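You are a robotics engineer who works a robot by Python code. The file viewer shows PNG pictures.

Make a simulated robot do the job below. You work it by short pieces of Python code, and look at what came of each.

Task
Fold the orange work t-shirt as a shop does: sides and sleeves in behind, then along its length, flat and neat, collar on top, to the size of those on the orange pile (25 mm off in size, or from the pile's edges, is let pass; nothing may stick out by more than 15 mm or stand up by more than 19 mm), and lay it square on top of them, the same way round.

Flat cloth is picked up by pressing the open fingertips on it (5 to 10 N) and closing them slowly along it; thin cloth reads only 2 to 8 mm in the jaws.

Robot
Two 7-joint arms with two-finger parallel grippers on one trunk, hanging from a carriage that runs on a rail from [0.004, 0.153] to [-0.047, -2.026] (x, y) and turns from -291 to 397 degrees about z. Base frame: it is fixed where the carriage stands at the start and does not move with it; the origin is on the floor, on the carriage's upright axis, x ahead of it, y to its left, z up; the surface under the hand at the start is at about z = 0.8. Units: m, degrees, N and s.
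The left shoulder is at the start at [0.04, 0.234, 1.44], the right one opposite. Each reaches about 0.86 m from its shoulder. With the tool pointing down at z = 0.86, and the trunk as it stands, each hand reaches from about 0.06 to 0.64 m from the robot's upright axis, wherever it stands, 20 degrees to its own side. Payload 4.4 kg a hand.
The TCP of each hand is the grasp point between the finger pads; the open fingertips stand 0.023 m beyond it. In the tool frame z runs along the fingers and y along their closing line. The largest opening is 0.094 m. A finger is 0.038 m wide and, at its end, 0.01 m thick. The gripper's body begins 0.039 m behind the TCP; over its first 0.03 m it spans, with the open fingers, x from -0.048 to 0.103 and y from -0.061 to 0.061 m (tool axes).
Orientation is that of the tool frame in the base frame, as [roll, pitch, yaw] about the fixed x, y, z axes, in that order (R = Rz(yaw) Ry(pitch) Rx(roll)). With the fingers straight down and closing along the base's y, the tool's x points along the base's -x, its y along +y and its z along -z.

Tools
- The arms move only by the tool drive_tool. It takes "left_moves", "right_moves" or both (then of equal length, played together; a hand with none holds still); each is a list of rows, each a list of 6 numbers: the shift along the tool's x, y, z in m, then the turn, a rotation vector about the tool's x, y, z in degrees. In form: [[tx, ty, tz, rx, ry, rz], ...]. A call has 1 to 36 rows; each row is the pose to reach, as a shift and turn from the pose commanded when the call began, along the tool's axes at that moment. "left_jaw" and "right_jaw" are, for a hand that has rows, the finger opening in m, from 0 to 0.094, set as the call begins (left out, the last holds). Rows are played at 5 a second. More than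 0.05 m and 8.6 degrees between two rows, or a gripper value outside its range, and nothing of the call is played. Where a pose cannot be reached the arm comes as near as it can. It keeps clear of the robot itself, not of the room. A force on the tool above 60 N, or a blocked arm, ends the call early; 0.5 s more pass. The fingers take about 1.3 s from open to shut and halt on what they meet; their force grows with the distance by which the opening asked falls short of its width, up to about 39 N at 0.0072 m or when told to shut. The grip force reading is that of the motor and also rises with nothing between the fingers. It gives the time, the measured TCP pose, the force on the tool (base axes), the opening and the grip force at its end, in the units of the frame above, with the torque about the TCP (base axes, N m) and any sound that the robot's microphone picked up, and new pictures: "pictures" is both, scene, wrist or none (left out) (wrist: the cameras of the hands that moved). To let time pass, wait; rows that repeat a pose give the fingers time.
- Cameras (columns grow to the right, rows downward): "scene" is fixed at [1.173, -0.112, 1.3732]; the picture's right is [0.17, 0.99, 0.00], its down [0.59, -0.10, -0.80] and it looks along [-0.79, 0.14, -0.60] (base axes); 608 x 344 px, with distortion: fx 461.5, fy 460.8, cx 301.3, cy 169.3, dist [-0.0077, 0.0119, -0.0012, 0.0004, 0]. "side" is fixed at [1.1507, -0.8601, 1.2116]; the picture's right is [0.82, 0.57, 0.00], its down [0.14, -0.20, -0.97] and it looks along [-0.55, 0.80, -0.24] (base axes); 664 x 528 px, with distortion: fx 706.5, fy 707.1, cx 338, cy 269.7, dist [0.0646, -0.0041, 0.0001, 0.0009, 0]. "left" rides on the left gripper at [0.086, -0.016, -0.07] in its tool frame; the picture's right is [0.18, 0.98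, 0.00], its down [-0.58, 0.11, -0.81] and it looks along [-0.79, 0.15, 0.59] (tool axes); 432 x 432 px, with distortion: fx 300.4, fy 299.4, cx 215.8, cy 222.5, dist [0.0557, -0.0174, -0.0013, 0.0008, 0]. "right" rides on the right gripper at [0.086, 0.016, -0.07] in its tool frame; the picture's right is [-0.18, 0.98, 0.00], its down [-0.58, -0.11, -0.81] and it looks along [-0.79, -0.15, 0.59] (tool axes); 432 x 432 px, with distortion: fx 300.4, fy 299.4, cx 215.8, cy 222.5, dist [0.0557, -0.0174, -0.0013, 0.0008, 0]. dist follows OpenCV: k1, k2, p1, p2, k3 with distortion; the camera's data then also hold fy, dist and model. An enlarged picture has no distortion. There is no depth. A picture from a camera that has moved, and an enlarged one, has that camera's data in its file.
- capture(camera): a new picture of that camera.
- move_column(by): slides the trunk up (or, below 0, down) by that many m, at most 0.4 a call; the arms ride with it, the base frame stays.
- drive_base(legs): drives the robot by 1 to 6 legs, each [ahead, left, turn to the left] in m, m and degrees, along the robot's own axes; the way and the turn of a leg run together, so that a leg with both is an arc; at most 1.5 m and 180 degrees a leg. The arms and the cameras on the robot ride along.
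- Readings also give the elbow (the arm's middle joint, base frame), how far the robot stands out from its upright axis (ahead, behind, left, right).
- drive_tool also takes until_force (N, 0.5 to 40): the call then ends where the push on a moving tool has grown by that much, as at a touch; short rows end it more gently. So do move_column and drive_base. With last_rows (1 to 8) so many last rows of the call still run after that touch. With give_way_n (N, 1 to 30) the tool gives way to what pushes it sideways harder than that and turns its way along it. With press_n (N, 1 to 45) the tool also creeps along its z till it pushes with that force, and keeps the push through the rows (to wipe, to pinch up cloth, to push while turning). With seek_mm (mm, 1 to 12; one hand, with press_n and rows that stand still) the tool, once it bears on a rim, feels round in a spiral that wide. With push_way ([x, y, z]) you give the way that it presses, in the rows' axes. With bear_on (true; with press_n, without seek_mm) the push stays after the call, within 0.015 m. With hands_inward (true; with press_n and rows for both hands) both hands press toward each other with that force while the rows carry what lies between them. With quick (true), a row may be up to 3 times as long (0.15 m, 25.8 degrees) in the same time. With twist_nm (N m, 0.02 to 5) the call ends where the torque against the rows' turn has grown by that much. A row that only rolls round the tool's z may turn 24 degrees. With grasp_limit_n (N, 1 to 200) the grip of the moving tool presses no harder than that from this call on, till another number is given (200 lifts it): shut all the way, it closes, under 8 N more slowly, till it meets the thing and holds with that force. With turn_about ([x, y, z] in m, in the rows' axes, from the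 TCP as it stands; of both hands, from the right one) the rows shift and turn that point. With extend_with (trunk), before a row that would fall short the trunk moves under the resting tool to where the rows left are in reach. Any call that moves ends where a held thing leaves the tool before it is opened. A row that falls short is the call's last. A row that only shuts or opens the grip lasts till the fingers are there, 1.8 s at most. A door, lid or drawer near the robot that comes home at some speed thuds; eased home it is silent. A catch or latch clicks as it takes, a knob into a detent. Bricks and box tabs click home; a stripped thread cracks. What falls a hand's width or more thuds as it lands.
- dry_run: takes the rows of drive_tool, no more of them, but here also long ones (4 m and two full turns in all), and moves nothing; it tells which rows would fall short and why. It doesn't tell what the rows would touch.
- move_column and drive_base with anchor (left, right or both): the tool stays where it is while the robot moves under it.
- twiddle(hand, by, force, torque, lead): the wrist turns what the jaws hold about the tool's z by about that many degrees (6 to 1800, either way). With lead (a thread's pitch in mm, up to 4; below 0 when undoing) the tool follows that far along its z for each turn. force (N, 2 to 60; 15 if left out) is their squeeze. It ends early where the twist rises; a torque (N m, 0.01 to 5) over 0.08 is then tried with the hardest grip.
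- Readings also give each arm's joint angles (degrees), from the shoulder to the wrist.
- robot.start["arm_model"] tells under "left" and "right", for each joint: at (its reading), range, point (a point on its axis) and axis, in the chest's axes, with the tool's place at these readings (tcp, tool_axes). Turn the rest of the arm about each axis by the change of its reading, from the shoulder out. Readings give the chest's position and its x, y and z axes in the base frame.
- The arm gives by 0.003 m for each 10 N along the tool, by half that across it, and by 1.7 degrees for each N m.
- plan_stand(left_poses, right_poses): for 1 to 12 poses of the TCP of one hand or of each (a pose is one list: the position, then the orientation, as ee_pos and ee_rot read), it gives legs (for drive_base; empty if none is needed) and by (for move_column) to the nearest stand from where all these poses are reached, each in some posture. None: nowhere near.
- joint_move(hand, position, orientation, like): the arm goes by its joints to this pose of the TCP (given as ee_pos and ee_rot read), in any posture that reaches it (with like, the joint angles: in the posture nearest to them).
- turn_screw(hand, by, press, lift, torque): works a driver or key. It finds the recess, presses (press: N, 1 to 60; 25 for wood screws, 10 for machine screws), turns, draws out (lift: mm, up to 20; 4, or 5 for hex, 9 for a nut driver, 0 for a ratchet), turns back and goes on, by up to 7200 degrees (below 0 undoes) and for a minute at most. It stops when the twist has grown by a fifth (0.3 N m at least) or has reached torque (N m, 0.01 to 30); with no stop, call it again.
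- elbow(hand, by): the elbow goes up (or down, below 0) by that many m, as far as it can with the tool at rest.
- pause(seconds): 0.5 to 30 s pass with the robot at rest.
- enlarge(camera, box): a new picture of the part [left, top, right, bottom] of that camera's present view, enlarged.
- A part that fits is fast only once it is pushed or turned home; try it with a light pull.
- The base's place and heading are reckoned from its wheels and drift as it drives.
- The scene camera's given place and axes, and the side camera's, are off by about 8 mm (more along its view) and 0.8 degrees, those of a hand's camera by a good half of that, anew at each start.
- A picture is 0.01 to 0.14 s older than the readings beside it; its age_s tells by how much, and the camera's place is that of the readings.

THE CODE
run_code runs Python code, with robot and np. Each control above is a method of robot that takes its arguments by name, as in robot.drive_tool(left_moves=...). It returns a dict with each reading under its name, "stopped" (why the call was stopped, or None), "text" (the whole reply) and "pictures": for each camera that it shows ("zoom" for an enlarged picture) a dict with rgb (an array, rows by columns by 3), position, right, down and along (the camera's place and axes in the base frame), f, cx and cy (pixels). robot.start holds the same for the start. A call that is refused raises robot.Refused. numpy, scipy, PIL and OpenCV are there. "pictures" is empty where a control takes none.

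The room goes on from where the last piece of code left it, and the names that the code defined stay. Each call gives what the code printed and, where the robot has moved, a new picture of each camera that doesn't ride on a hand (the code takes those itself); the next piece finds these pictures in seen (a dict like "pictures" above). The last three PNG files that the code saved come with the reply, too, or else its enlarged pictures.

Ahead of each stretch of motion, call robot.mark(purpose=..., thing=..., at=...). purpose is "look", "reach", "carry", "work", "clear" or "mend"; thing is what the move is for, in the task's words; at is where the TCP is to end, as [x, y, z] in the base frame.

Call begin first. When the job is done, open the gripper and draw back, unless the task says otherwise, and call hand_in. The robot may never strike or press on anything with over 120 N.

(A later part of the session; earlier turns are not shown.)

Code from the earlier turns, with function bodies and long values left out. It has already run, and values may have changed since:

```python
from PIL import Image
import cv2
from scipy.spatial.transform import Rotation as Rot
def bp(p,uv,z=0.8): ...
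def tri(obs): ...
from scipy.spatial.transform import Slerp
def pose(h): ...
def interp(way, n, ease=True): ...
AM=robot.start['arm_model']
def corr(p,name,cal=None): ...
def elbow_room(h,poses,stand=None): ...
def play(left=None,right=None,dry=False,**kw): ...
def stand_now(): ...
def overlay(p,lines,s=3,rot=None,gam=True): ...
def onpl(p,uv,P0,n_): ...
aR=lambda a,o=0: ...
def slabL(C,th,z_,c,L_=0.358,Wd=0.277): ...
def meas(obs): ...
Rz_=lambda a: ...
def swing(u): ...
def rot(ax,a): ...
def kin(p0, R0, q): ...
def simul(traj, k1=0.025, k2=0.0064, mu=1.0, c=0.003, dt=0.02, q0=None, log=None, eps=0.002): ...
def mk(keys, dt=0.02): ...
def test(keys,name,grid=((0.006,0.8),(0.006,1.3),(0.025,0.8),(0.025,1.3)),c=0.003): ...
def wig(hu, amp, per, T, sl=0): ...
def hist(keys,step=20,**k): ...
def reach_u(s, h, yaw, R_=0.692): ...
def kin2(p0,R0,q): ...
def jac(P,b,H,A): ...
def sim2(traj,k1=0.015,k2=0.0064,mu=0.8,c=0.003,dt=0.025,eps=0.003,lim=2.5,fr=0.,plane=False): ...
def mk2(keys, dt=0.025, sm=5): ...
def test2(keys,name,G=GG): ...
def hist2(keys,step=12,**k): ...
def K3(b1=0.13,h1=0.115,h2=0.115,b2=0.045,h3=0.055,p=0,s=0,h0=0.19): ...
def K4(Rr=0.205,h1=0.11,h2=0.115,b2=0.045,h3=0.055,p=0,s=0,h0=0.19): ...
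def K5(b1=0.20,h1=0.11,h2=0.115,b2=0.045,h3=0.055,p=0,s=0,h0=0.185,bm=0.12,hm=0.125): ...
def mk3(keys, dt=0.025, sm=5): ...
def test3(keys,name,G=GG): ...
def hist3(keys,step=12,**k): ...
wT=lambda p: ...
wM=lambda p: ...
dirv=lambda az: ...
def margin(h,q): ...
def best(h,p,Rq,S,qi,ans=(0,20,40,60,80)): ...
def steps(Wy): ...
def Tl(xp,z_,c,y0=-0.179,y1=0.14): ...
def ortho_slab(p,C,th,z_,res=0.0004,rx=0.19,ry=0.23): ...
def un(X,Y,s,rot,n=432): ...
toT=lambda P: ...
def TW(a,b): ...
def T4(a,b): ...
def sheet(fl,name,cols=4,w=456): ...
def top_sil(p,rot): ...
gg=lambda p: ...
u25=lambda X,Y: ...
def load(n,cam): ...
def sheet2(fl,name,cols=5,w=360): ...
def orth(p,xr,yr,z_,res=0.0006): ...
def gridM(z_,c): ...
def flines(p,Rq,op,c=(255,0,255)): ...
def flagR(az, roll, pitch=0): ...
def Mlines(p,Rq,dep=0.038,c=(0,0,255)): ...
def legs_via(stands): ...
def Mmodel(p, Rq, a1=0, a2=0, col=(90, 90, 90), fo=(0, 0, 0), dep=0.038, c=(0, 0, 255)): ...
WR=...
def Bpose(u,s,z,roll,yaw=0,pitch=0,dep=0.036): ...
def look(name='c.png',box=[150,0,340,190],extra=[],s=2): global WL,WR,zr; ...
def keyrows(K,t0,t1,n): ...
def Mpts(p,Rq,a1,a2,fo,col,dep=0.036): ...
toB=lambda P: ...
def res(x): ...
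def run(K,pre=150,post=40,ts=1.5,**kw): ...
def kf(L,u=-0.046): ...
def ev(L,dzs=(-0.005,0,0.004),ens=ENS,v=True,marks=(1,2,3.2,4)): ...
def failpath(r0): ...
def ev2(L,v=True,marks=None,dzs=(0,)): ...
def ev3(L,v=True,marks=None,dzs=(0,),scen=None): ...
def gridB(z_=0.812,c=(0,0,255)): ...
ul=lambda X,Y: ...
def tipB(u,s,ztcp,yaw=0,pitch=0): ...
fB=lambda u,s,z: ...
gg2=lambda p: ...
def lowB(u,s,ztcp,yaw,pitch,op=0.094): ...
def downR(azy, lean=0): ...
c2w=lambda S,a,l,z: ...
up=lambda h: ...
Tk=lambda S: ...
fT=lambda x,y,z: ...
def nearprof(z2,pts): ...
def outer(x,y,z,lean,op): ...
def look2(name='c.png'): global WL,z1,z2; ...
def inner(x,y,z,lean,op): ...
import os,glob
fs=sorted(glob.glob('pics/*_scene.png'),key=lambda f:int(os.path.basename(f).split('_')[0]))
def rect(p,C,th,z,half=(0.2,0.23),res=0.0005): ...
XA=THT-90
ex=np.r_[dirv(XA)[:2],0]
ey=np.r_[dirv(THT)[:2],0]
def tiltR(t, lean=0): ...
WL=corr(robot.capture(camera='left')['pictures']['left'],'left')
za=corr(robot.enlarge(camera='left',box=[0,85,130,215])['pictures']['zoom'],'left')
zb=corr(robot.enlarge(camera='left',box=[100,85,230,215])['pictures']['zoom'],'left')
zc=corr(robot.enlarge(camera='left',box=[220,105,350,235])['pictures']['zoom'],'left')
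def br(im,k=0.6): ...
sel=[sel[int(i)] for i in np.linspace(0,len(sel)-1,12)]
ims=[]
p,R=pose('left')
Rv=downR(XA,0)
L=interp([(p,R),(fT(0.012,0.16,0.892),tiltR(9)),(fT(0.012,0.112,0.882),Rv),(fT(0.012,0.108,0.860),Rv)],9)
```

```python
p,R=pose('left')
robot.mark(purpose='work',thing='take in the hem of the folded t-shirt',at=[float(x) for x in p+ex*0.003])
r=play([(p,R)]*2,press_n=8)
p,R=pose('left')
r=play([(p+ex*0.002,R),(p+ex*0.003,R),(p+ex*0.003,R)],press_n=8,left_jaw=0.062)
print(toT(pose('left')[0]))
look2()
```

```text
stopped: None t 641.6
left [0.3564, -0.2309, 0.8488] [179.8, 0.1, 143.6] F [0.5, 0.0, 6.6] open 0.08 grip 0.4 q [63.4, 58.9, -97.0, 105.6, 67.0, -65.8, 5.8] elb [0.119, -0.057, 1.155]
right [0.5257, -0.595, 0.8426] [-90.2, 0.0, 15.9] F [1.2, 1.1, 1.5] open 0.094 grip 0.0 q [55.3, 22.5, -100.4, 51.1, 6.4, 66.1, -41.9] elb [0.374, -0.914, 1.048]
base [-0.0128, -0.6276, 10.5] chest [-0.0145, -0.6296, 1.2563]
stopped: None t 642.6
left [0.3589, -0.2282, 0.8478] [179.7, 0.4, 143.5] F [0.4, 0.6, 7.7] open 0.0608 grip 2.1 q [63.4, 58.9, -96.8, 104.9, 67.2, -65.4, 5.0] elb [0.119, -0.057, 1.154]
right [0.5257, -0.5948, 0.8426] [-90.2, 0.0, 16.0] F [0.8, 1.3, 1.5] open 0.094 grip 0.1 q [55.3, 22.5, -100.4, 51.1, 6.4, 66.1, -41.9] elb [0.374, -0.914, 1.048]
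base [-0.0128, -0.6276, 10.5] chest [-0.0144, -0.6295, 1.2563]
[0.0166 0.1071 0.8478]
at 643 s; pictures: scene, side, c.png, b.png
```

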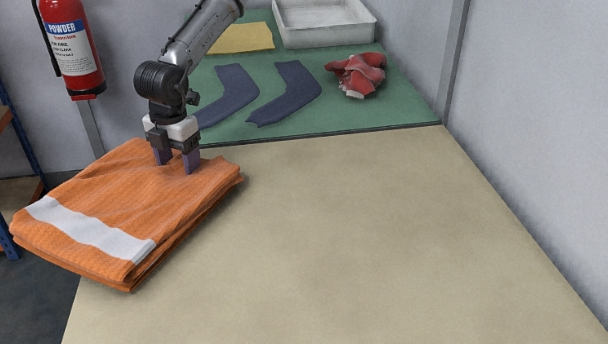

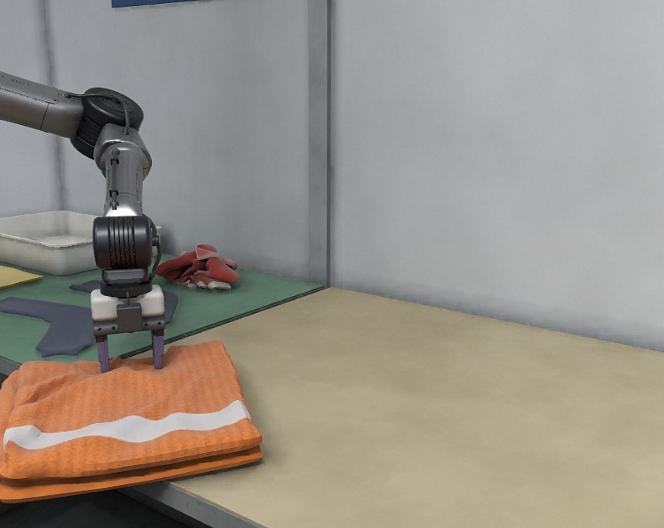

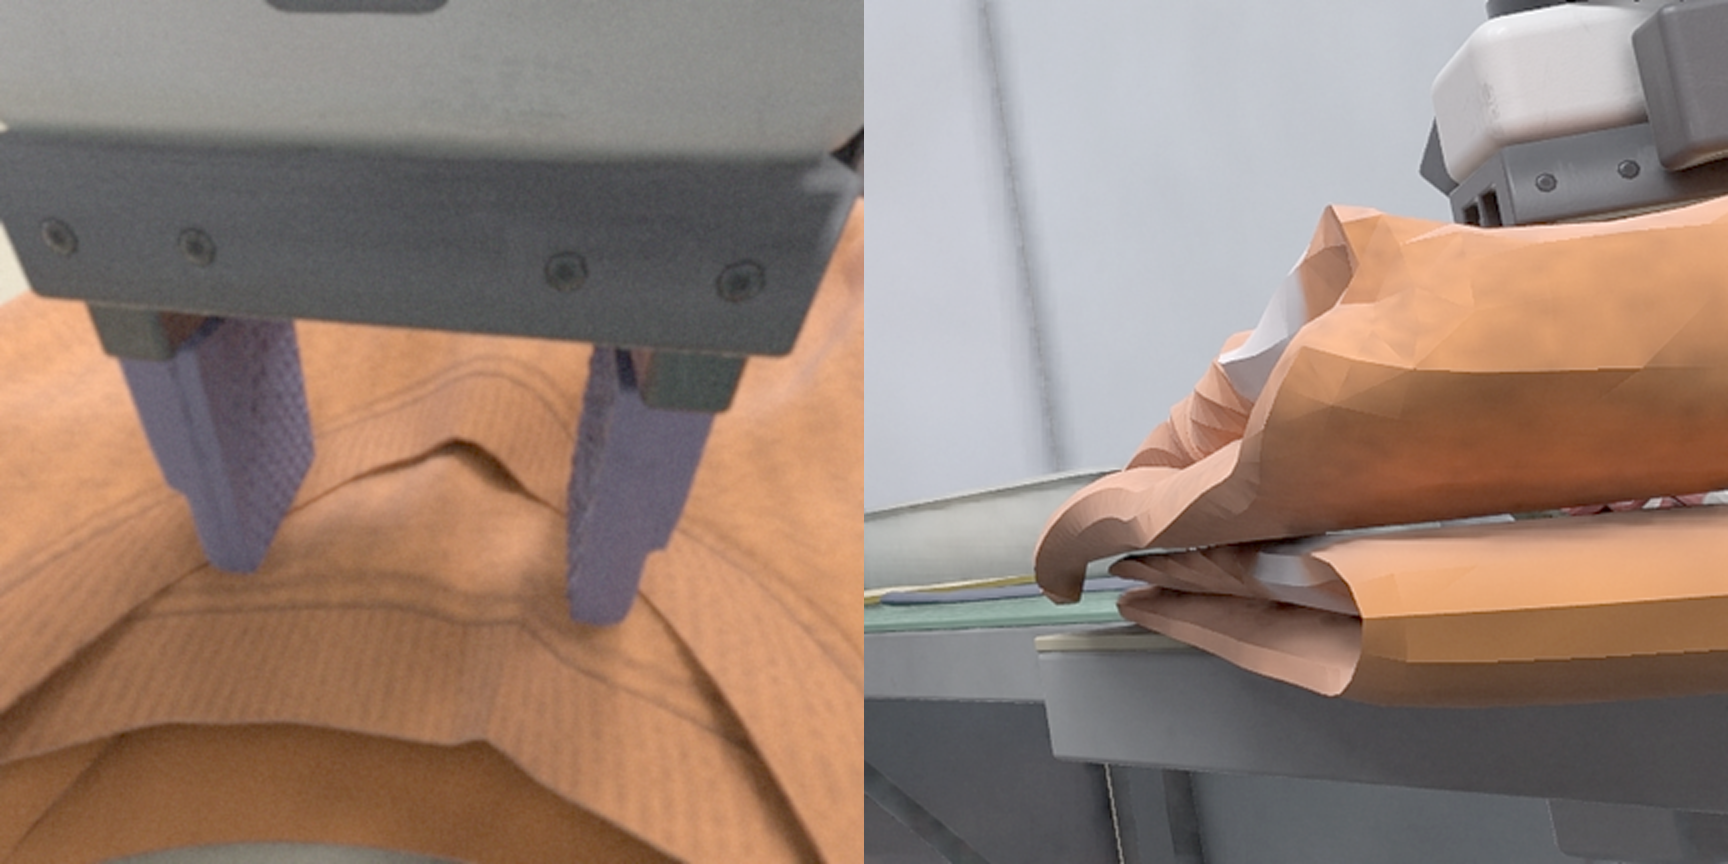

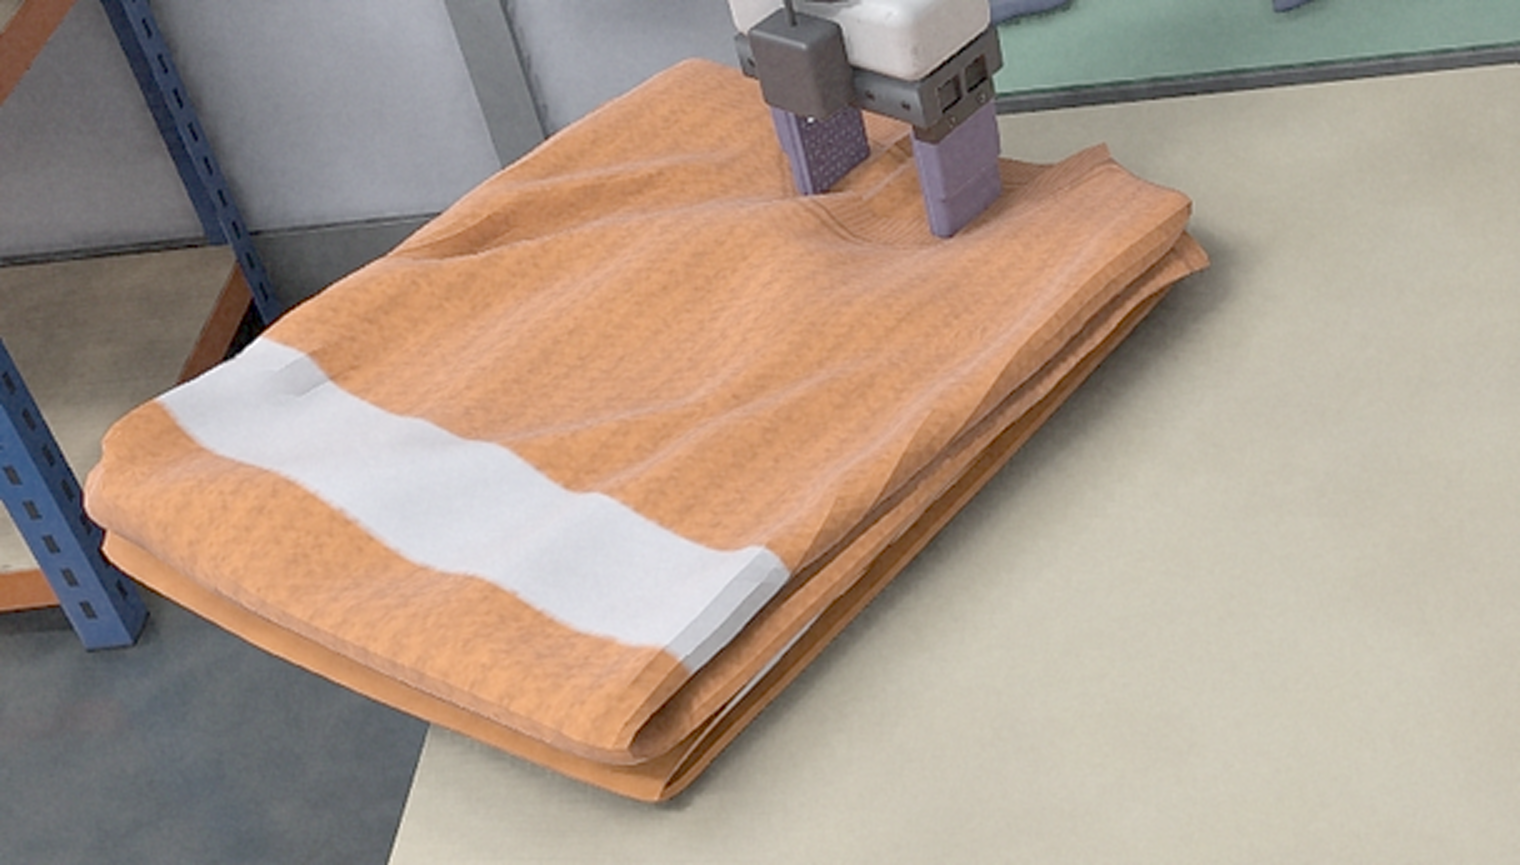

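```python
def holdR(t=0,lean=0): # right hand, camera on the fold-end side; t>0: body toward the fold end; lean>0: near finger lower
    return Rot.from_rotvec(ex*np.radians(t))*downR(XA+180,lean)
print(holdR(30).apply([0,0,1])@ey,holdR(0).apply([1,0,0])@ey)
pl,Rl=pose('left');pr,Rr=pose('right')
WLft=[(pl,Rl),(pl+[0,0,0.035],Rl),(fT(-0.02,0.17,0.90),tiltR(12)),(fT(-0.10,0.25,0.88),tiltR(33))]
WRgt=[(pr,Rr),(pr+[-0.03,0.0,0.07],Slerp([0,1],Rot.concatenate([Rr,holdR(10,8)]))(0.25)),(fT(-0.15,-0.05,0.95),Slerp([0,1],Rot.concatenate([Rr,holdR(10,8)]))(0.7)),(fT(-0.125,0.085,0.91),holdR(10,8))]
print(np.degrees((Rr.inv()*holdR(10,8)).magnitude()))
n=20
L=interp(WLft,12);L+= [L[-1]]*(n-12);Rg=interp(WRgt,n)
print(steps([WLft[0]]+L),steps([WRgt[0]]+Rg))
print(play(L,Rg,dry=True))
```

```text
0.5 -1.0
91.01604516539663
(np.float64(0.0238), np.float64(4.24)) (np.float64(0.0265), np.float64(5.83))
every row is in reach
True
at 643 s; pictures: scene, side
```

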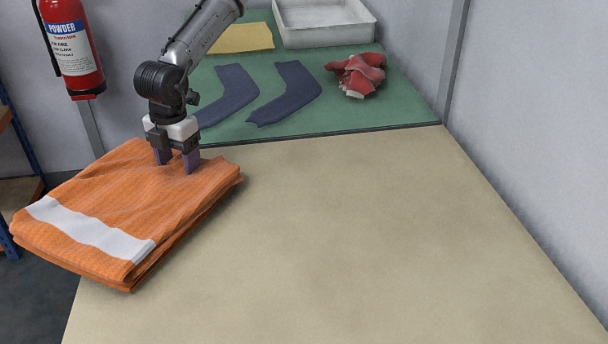

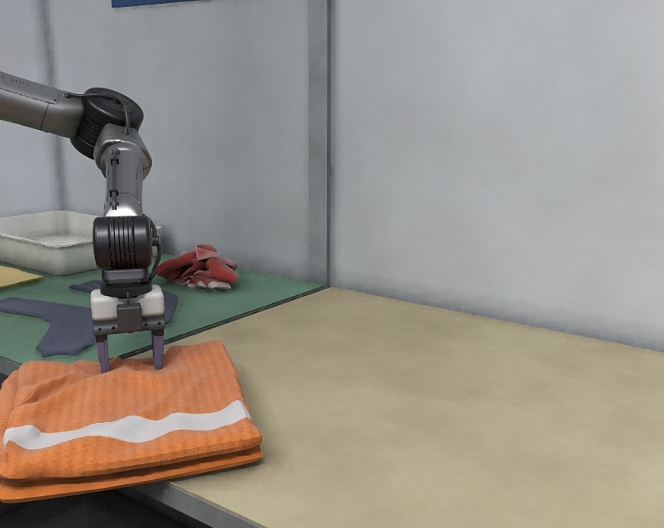

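```python
def gpts(p,R,op):
    P=[[a,s*(op/2+b),c] for a in(-0.019,0.019) for s in(-1,1) for b in(0,0.01) for c in(0.023,-0.01,-0.039)]
    P+=[[a,b,c] for a in(-0.048,0,0.048) for b in(-0.061,0,0.061) for c in(-0.039,-0.069,-0.11)]+[[0.108,b,c] for b in(-0.035,0.035) for c in(-0.039,-0.09)]
    return p+R.apply(P)
def clearT(Wy,op,top=0.856):
    out=[]
    for p,R in Wy:
        Q=np.array([toT(x) for x in gpts(p,R,op)])
        d=np.linalg.norm(np.maximum(0,np.c_[abs(Q[:,0])-0.16,abs(Q[:,1])-0.18,Q[:,2]-top]),axis=1);out.append(round(float(d.min()),3))
    return out
print(clearT(Rg,0.094));print(clearT(L,0.062))
print([round(float(np.linalg.norm(gpts(*a,0.062)[:,None]-gpts(*b,0.094)[None],axis=2).min()),3) for a,b in zip(L,Rg)])
ok=min(clearT(Rg,0.094))>0.015
if ok:
    robot.mark(purpose='reach',thing='near shoulder of the folded t-shirt',at=[float(x) for x in Rg[-1][0]])
    r=play(L,Rg,right_jaw=0.05)
def both(name='c.png',s=2):
    global WL,WR
    WL=corr(robot.capture(camera='left')['pictures']['left'],'left');WR=corr(robot.capture(camera='right')['pictures']['right'],'right')
    Image.fromarray(np.hstack([overlay(WL,[],s,2),overlay(WR,[],s,2)])).save(name)
both()
```

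```text
[0.041, 0.041, 0.043, 0.045, 0.049, 0.05, 0.034, 0.025, 0.027, 0.03, 0.034, 0.039, 0.045, 0.043, 0.039, 0.035, 0.031, 0.028, 0.025, 0.023]
[0.0, 0.0, 0.006, 0.01, 0.014, 0.018, 0.023, 0.021, 0.023, 0.03, 0.038, 0.044, 0.044, 0.044, 0.044, 0.044, 0.044, 0.044, 0.044, 0.044]
[0.303, 0.298, 0.301, 0.31, 0.322, 0.333, 0.324, 0.316, 0.308, 0.3, 0.291, 0.277, 0.255, 0.23, 0.206, 0.181, 0.158, 0.139, 0.123, 0.109]
stopped: None t 648.4
left [0.1738, -0.2378, 0.8784] [-179.8, 32.7, 143.8] F [2.1, 0.2, 2.3] open 0.0602 grip 0.0 q [44.6, 91.0, -101.6, 132.8, 25.8, -20.2, 27.4] elb [-0.073, -0.021, 1.235]
right [0.2927, -0.3556, 0.9095] [-172.0, 9.9, -36.4] F [0.7, -0.3, 0.0] open 0.0502 grip 0.0 q [55.3, -8.6, -86.3, 86.8, -124.6, 83.4, 139.8] elb [0.348, -0.713, 1.051]
base [-0.0128, -0.6276, 10.5] chest [-0.0145, -0.6299, 1.257]
at 648 s; pictures: scene, side, c.png
```

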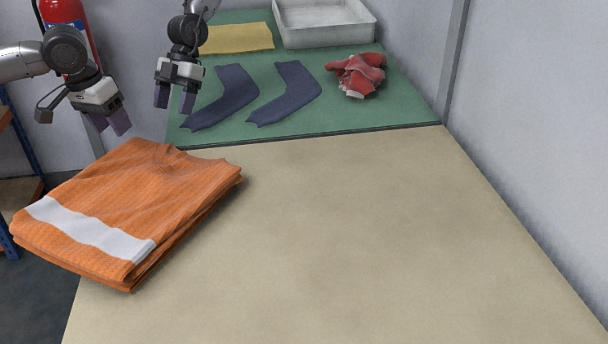

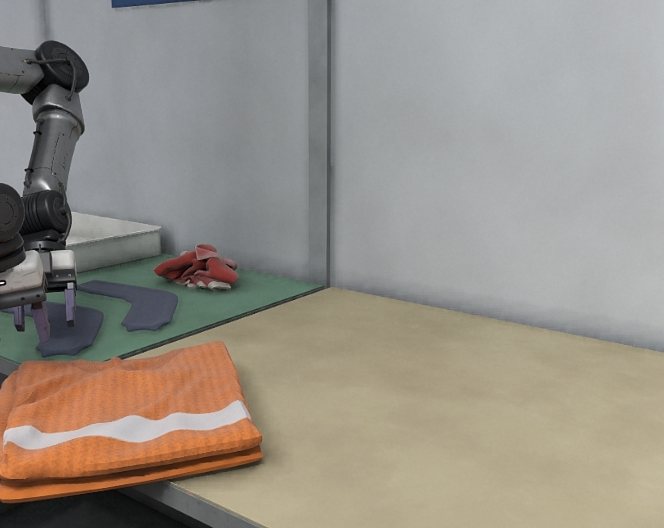

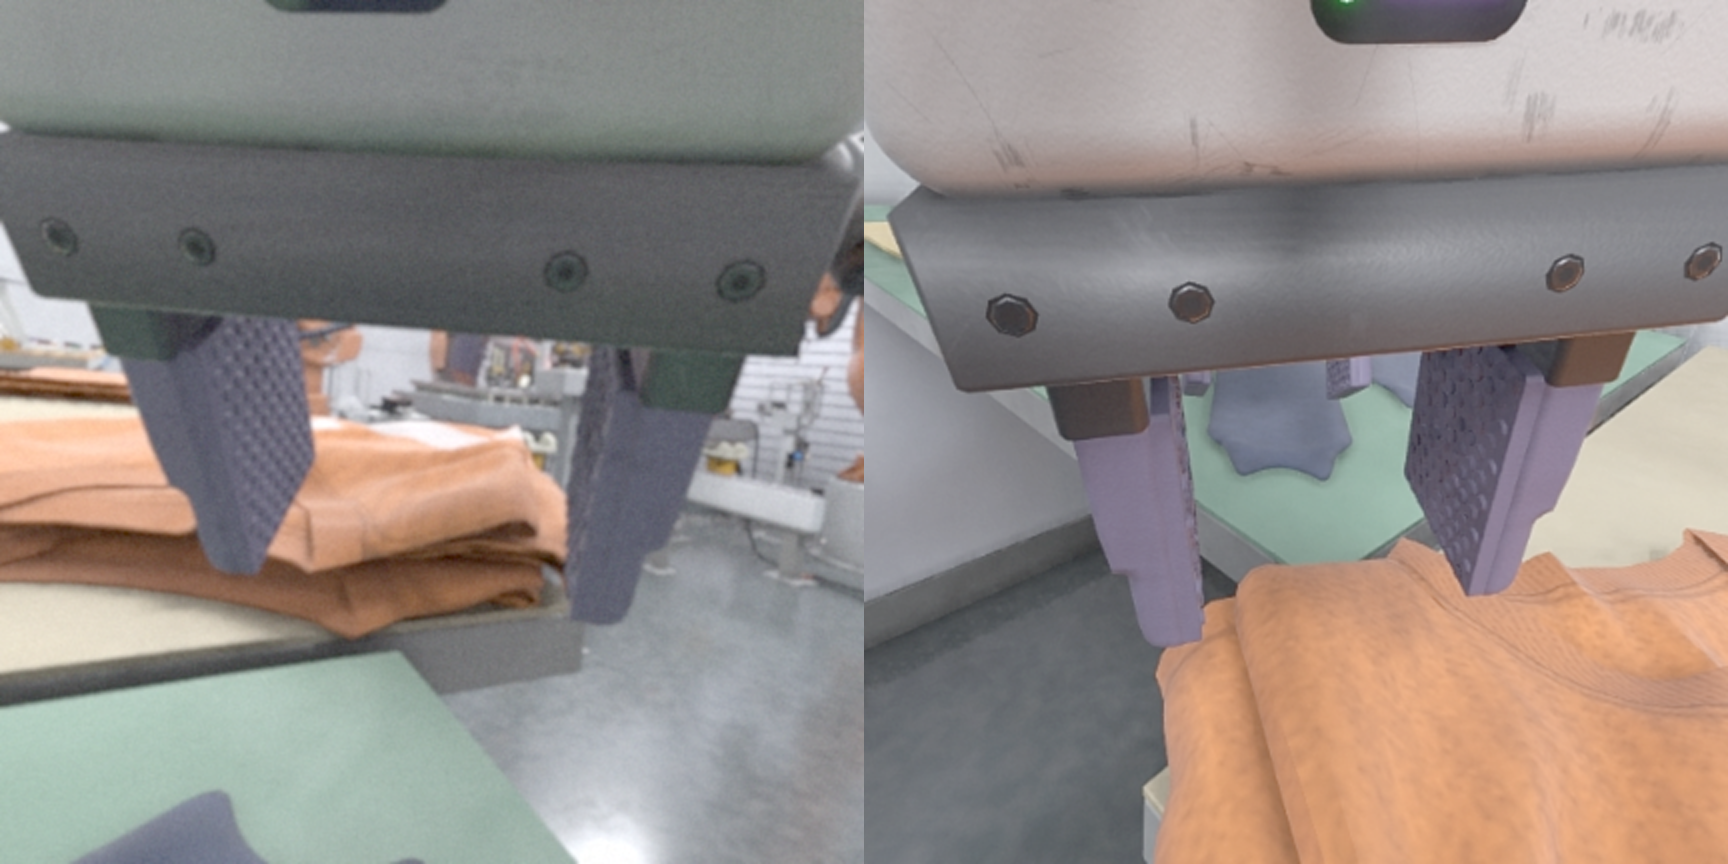

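```python
def zoom(cam,X0,Y0,X1,Y1): # box in the 2x turned picture
    return corr(robot.enlarge(camera=cam,box=[int(432-X1/2),int(432-Y1/2),int(432-X0/2),int(432-Y0/2)])['pictures']['zoom'],cam)
def u2(X,Y,s=2): return np.array([431-((X+.5)/s-.5),431-((Y+.5)/s-.5)])
za=zoom('left',360,400,600,640);zb=zoom('right',260,520,600,860)
Image.fromarray(np.hstack([br(overlay(za,[],2,2),0.75),overlay(zb,[],2,2)])).save('a.png')
```

```text
at 648 s; pictures: a.png
```

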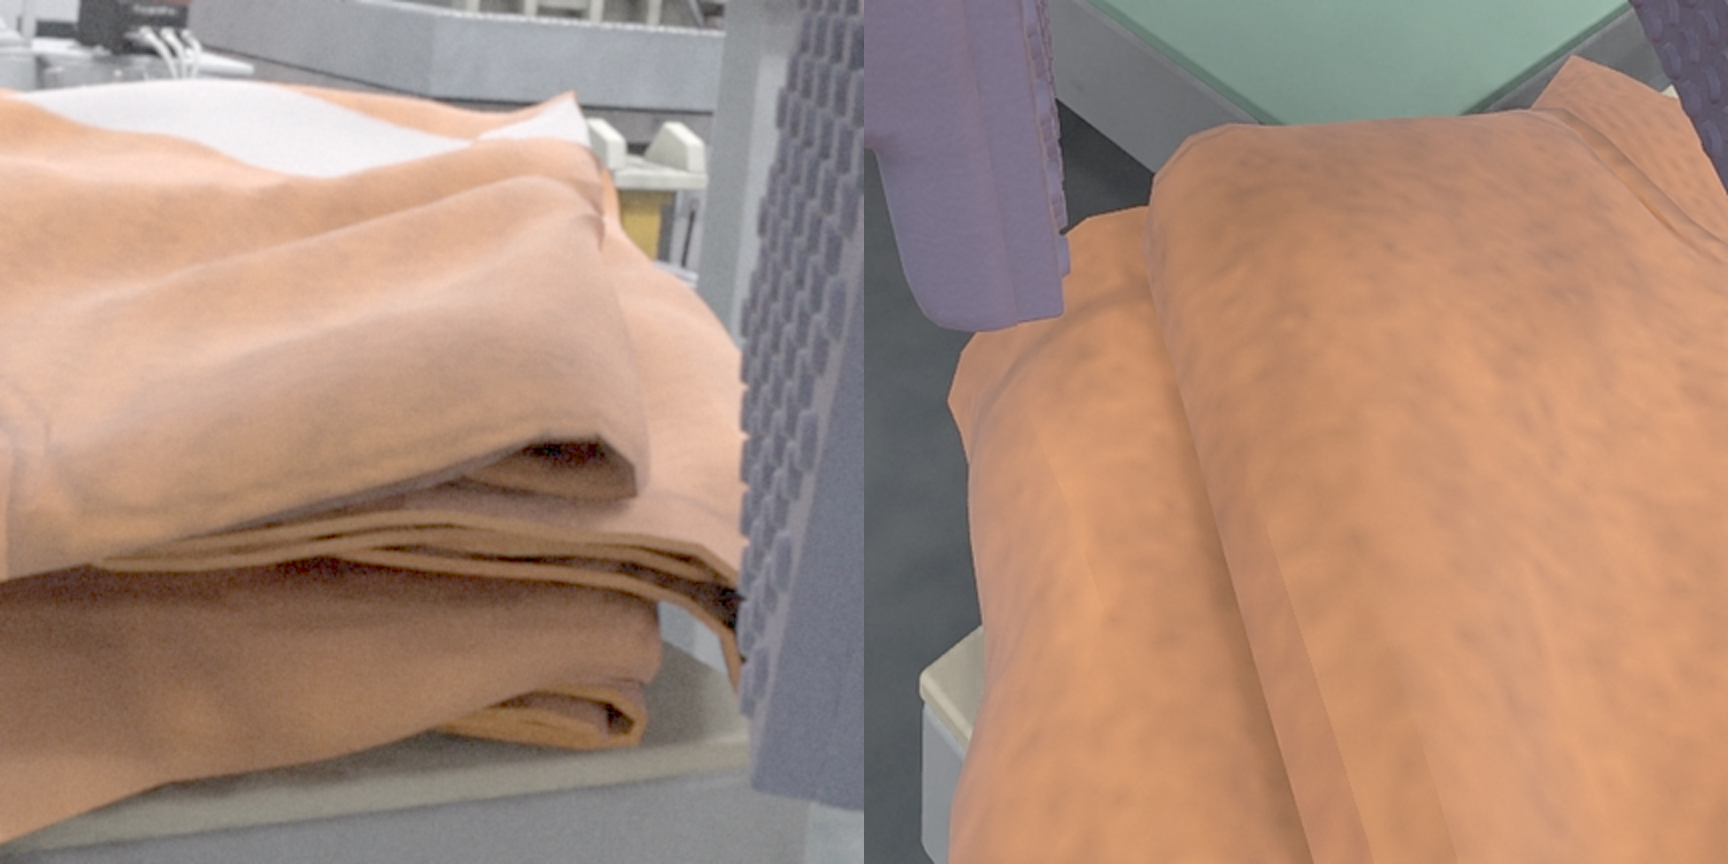

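```python
for nm,a,b in(('upper corner top',(600,437),(1230-864,125)),('upper corner side',(636,475),(1155-864,180)),('hem top',(700,545),(1085-864,216))):
    Xq,er=tri([(za,u2(*a)),(zb,u2(*b))]);print(nm,toT(Xq),er)
for nm,a,yy in(('upper roll bottom',(636,497),0.135),('upper ridge',(540,178),0.03),('T side',(660,640),0.14),('T side low',(646,700),0.13),('hem layers top',(560,535),0.13),('hem layers bottom',(560,578),0.13),('hem mid',(200,550),0.125)):
    print(nm,toT(onpl(za,u2(*a),np.r_[wT((0,yy)),0],ey)[0]))
for nm,b,z in(('upper edge',(1150,250),0.836),('upper edge',(1215,520),0.838),('upper edge',(1308,860),0.838),('lip',(948,400),0.812),('lip',(970,500),0.818),('lip',(985,660),0.82),('lip',(950,850),0.824),('table corner',(921,675),0.8)):
    P=bp(zb,u2(b[0]-864,b[1])[None],z)[0];print(nm,toT(P),P.round(3))
print(toT(WR['position']),toT(WL['position']))
```

```text
upper corner top [-0.1208  0.1396  0.8421] [array([13.6,  4.8]), array([11.7, -1.9])]
upper corner side [-0.1276  0.1364  0.8373] [array([1.4, 0.4]), array([ 1.2, -0.1])]
hem top [-0.1352  0.1376  0.8311] [array([-0.8, -0.2]), array([-0.7,  0. ])]
upper roll bottom [-0.1282  0.135   0.8346]
upper ridge [-0.1131  0.03    0.8551]
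T side [-0.1319  0.14    0.8214]
T side low [-0.1318  0.13    0.8116]
hem layers top [-0.1208  0.13    0.8281]
hem layers bottom [-0.1213  0.13    0.8235]
hem mid [-0.0813  0.125   0.8194]
upper edge [-0.129  0.126  0.836] [ 0.257 -0.334  0.836]
upper edge [-0.1275  0.0884  0.838 ] [ 0.288 -0.355  0.838]
upper edge [-0.125   0.0581  0.838 ] [ 0.314 -0.371  0.838]
lip [-0.1515  0.1286  0.812 ] [ 0.242 -0.351  0.812]
lip [-0.1493  0.1095  0.818 ] [ 0.259 -0.36   0.818]
lip [-0.1482  0.0898  0.82  ] [ 0.275 -0.371  0.82 ]
lip [-0.1516  0.0707  0.824 ] [ 0.288 -0.385  0.824]
table corner [-0.1543  0.1027  0.8   ] [ 0.261 -0.368  0.8  ]
[-0.1534 -0.009   0.9638] [-0.1184  0.3619  0.8918]
at 648 s; pictures: none, as the robot has not moved
```

```python
def hpose(xo,y,zo,lean,op,t=0): # by the near (outer) pad edge
    Rq=holdR(t,lean);d=Rq.apply([0,op/2,0.023]);assert d@ex<0.004,(d@ex)
    return (fT(xo,y,zo)-d,Rq)
pr,Rr=pose('right')
w=hpose(-0.136,0.112,0.846,-6,0.04)
Rg=interp([(pr,Rr),hpose(-0.138,0.108,0.868,-3,0.04,2),w],5)
R2=[hpose(-0.136,0.112,z,-6,0.04) for z in(0.841,0.837,0.834,0.832,0.8305)]
print(steps([(pr,Rr)]+Rg),AM['right']['range'])
print([round(float(np.linalg.norm(gpts(*pose('left'),0.062)[:,None]-gpts(*b,0.04)[None],axis=2).min()),3) for b in Rg+R2])
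if play(None,Rg+R2,dry=True):
    robot.mark(purpose='reach',thing='near shoulder of the folded t-shirt',at=[float(x) for x in R2[-1][0]])
    r=play(None,Rg,right_jaw=0.04)
    r=play(None,R2,until_force=5)
    pr,Rr=pose('right');print(toT(pr+Rr.apply([0,0.02,0.023])),toT(pr+Rr.apply([0,-0.02,0.023])))
    za=zoom('left',340,380,620,660);WR=corr(robot.capture(camera='right')['pictures']['right'],'right')
    Image.fromarray(np.hstack([br(overlay(za,[],2,2),0.75),overlay(WR,[],2,2)])).save('a.png')
```

```text
(np.float64(0.0151), np.float64(4.49)) [[-66.0, 170.0], [-23.0, 147.0], [-147.0, 147.0], [2.0, 144.0], [-164.0, 164.0], [-115.0, 115.0], [-172.0, 172.0]]
[0.103, 0.094, 0.084, 0.077, 0.07, 0.068, 0.066, 0.066, 0.065, 0.065]
every row is in reach
stopped: None t 649.9
left [0.1737, -0.2377, 0.8784] [-179.8, 32.7, 143.8] F [0.9, -0.2, 1.7] open 0.0602 grip 0.0 q [44.6, 91.0, -101.6, 132.8, 25.8, -20.2, 27.4] elb [-0.073, -0.021, 1.236]
right [0.2771, -0.3305, 0.8669] [173.8, -0.1, -36.4] F [1.7, -0.5, 1.1] open 0.0402 grip 0.0 q [55.1, -21.3, -91.6, 65.2, -119.9, 91.4, 134.7] elb [0.309, -0.641, 1.063]
base [-0.0128, -0.6277, 10.5] chest [-0.0145, -0.6298, 1.257]
stopped: None t 651.2
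left [0.1736, -0.2376, 0.8783] [-179.8, 32.7, 143.8] F [0.7, 0.1, 1.5] open 0.0602 grip 0.0 q [44.6, 91.0, -101.6, 132.8, 25.8, -20.2, 27.4] elb [-0.073, -0.021, 1.236]
right [0.2784, -0.3291, 0.853] [174.4, 0.1, -36.4] F [0.4, -0.4, 5.2] open 0.04 grip 0.2 q [54.1, -21.6, -92.4, 63.4, -120.8, 89.3, 133.7] elb [0.305, -0.64, 1.059]
base [-0.0128, -0.6277, 10.5] chest [-0.0146, -0.6297, 1.2571]
[-0.1345  0.112   0.8321] [-0.0947  0.1121  0.8282]
at 651 s; pictures: scene, side, a.png
```

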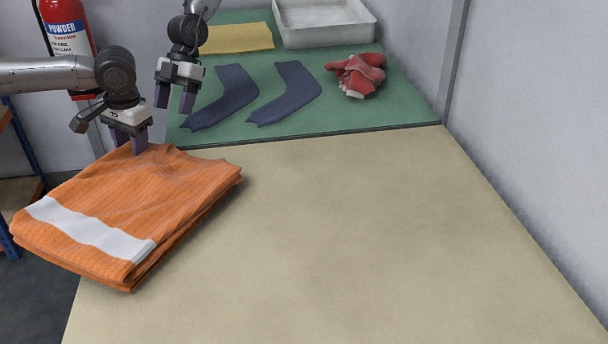

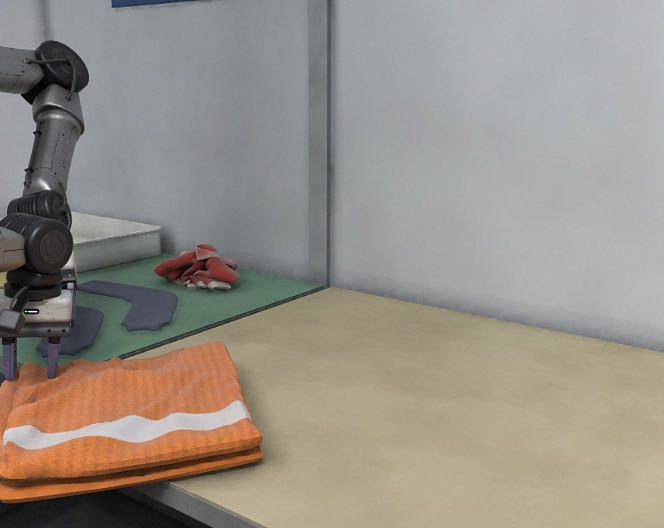

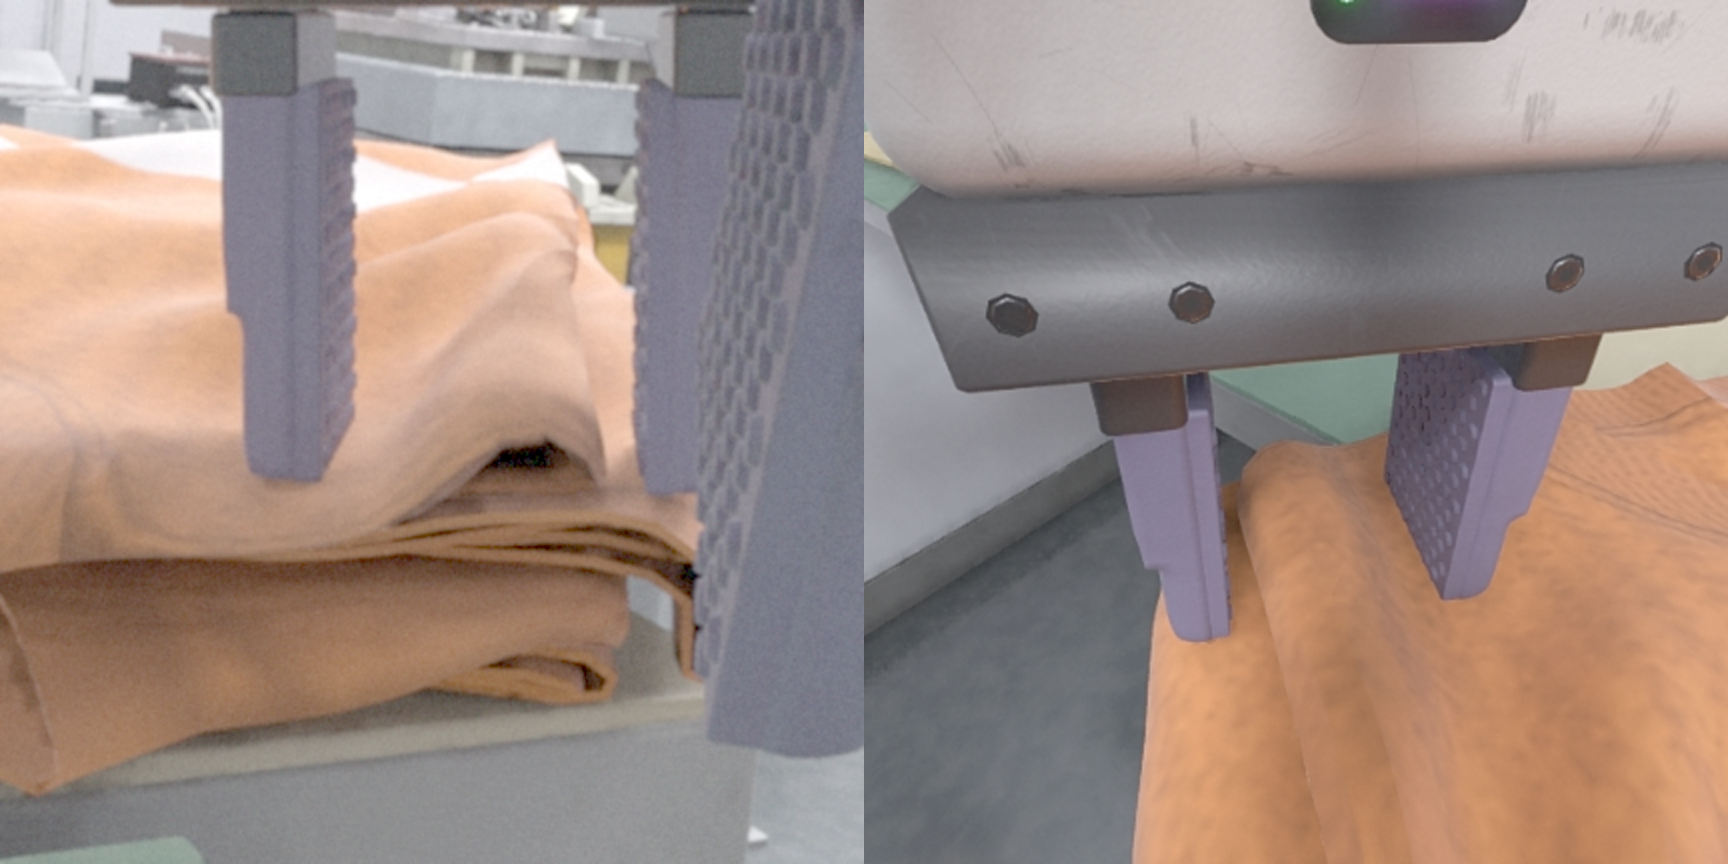

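```python
pr,Rr=pose('right')
w=(pr-ex*0.003+[0,0,-0.0005],Rr)
r=play(None,[(pr-ex*0.002,Rr),w,w,w],right_jaw=0.0)
def lk(box=(340,380,620,660)):
    global za,WR
    za=zoom('left',*box);WR=corr(robot.capture(camera='right')['pictures']['right'],'right')
    Image.fromarray(np.hstack([br(overlay(za,[],2,2),0.75),overlay(WR,[],2,2)])).save('a.png')
lk()
```

```text
stopped: None t 652.5
left [0.1739, -0.2376, 0.8784] [-179.8, 32.7, 143.8] F [1.4, -0.4, 1.9] open 0.0602 grip 0.1 q [44.6, 91.0, -101.6, 132.8, 25.8, -20.2, 27.4] elb [-0.073, -0.021, 1.236]
right [0.2768, -0.3315, 0.8519] [174.5, 0.1, -36.5] F [0.7, 1.4, 4.2] open 0.005 grip 18.5 q [54.0, -21.1, -92.6, 64.3, -121.0, 89.3, 134.4] elb [0.306, -0.643, 1.057]
base [-0.0128, -0.6277, 10.5] chest [-0.0144, -0.6297, 1.257]
at 652 s; pictures: scene, side, a.png
```

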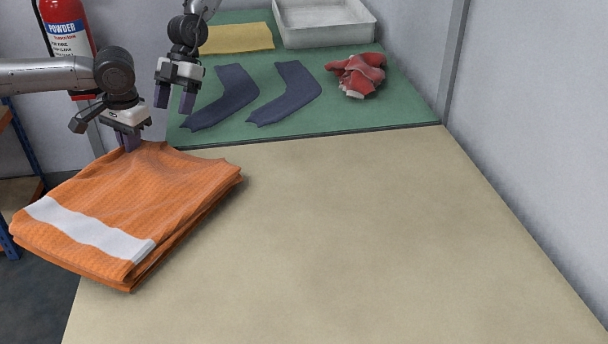

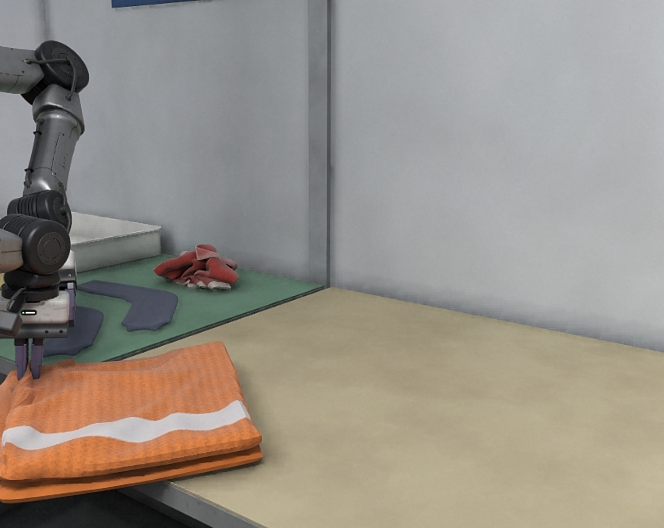

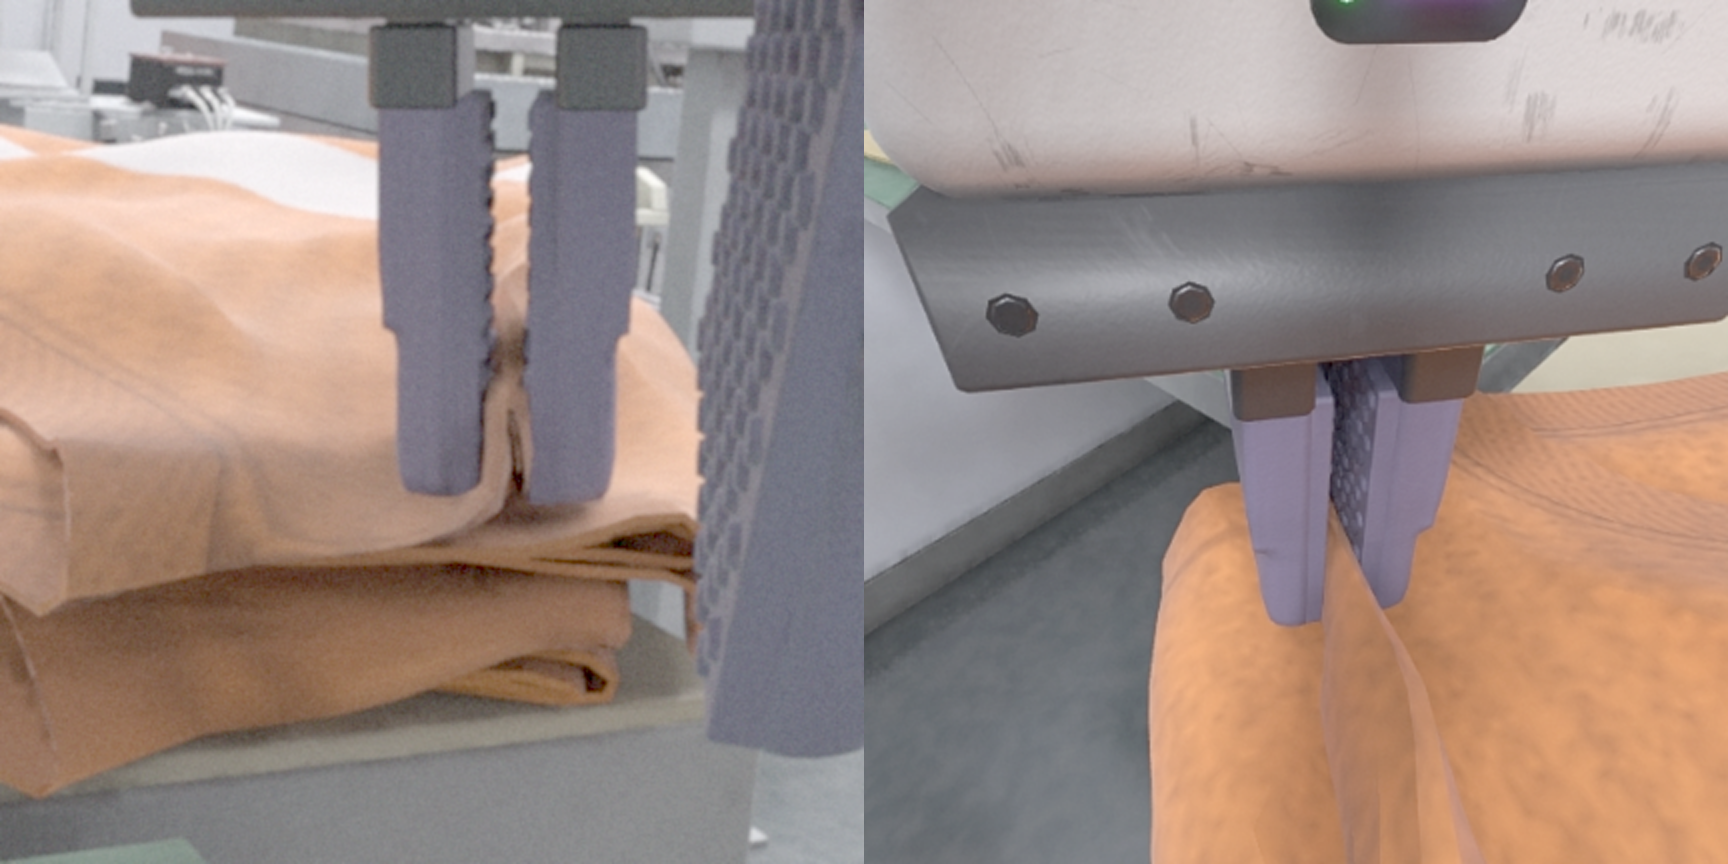

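```python
pr,Rr=pose('right');tip0=toT(pr+Rr.apply([0,0,0.023]));print(tip0)
def peel(s):
    a=np.radians(92*s);d=(1-np.cos(a))/(1-np.cos(np.radians(92)));d=0.75*d+0.25*s;h=np.sin(a)
    Rq=holdR(28*s,-5.5*(1-s));return (fT(tip0[0]+0.074*d,tip0[1]-0.084*d,tip0[2]+0.086*h)-Rq.apply([0,0,0.023]),Rq)
Rg=[peel(s) for s in(0.07,0.17,0.29,0.42,0.55,0.68,0.8,0.91,1.0)]
print(steps([(pr,Rr)]+Rg))
if play(None,Rg,dry=True):
    robot.mark(purpose='work',thing='lift the near shoulder of the folded t-shirt',at=[float(x) for x in Rg[-1][0]])
    r=play(None,Rg)
    both()
    z1=corr(robot.enlarge(camera='scene',box=[0,90,270,305])['pictures']['zoom'],'scene');Image.fromarray(overlay(z1,[],2.2)).save('b.png')
```

```text
[-0.1175  0.1119  0.829 ]
(np.float64(0.0209), np.float64(3.71))
every row is in reach
stopped: None t 654.8
left [0.1734, -0.2377, 0.8783] [-179.8, 32.7, 143.8] F [0.5, 0.2, 1.5] open 0.0602 grip 0.0 q [44.6, 91.0, -101.6, 132.8, 25.8, -20.2, 27.4] elb [-0.073, -0.021, 1.236]
right [0.3953, -0.3301, 0.9341] [179.7, 27.8, -36.7] F [0.6, 0.5, -2.7] open 0.0046 grip 38.9 q [58.7, -13.2, -71.9, 58.2, -103.2, 82.8, 111.3] elb [0.352, -0.684, 1.079]
base [-0.0128, -0.6277, 10.5] chest [-0.0147, -0.6298, 1.257]
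at 655 s; pictures: scene, side, c.png, b.png
```

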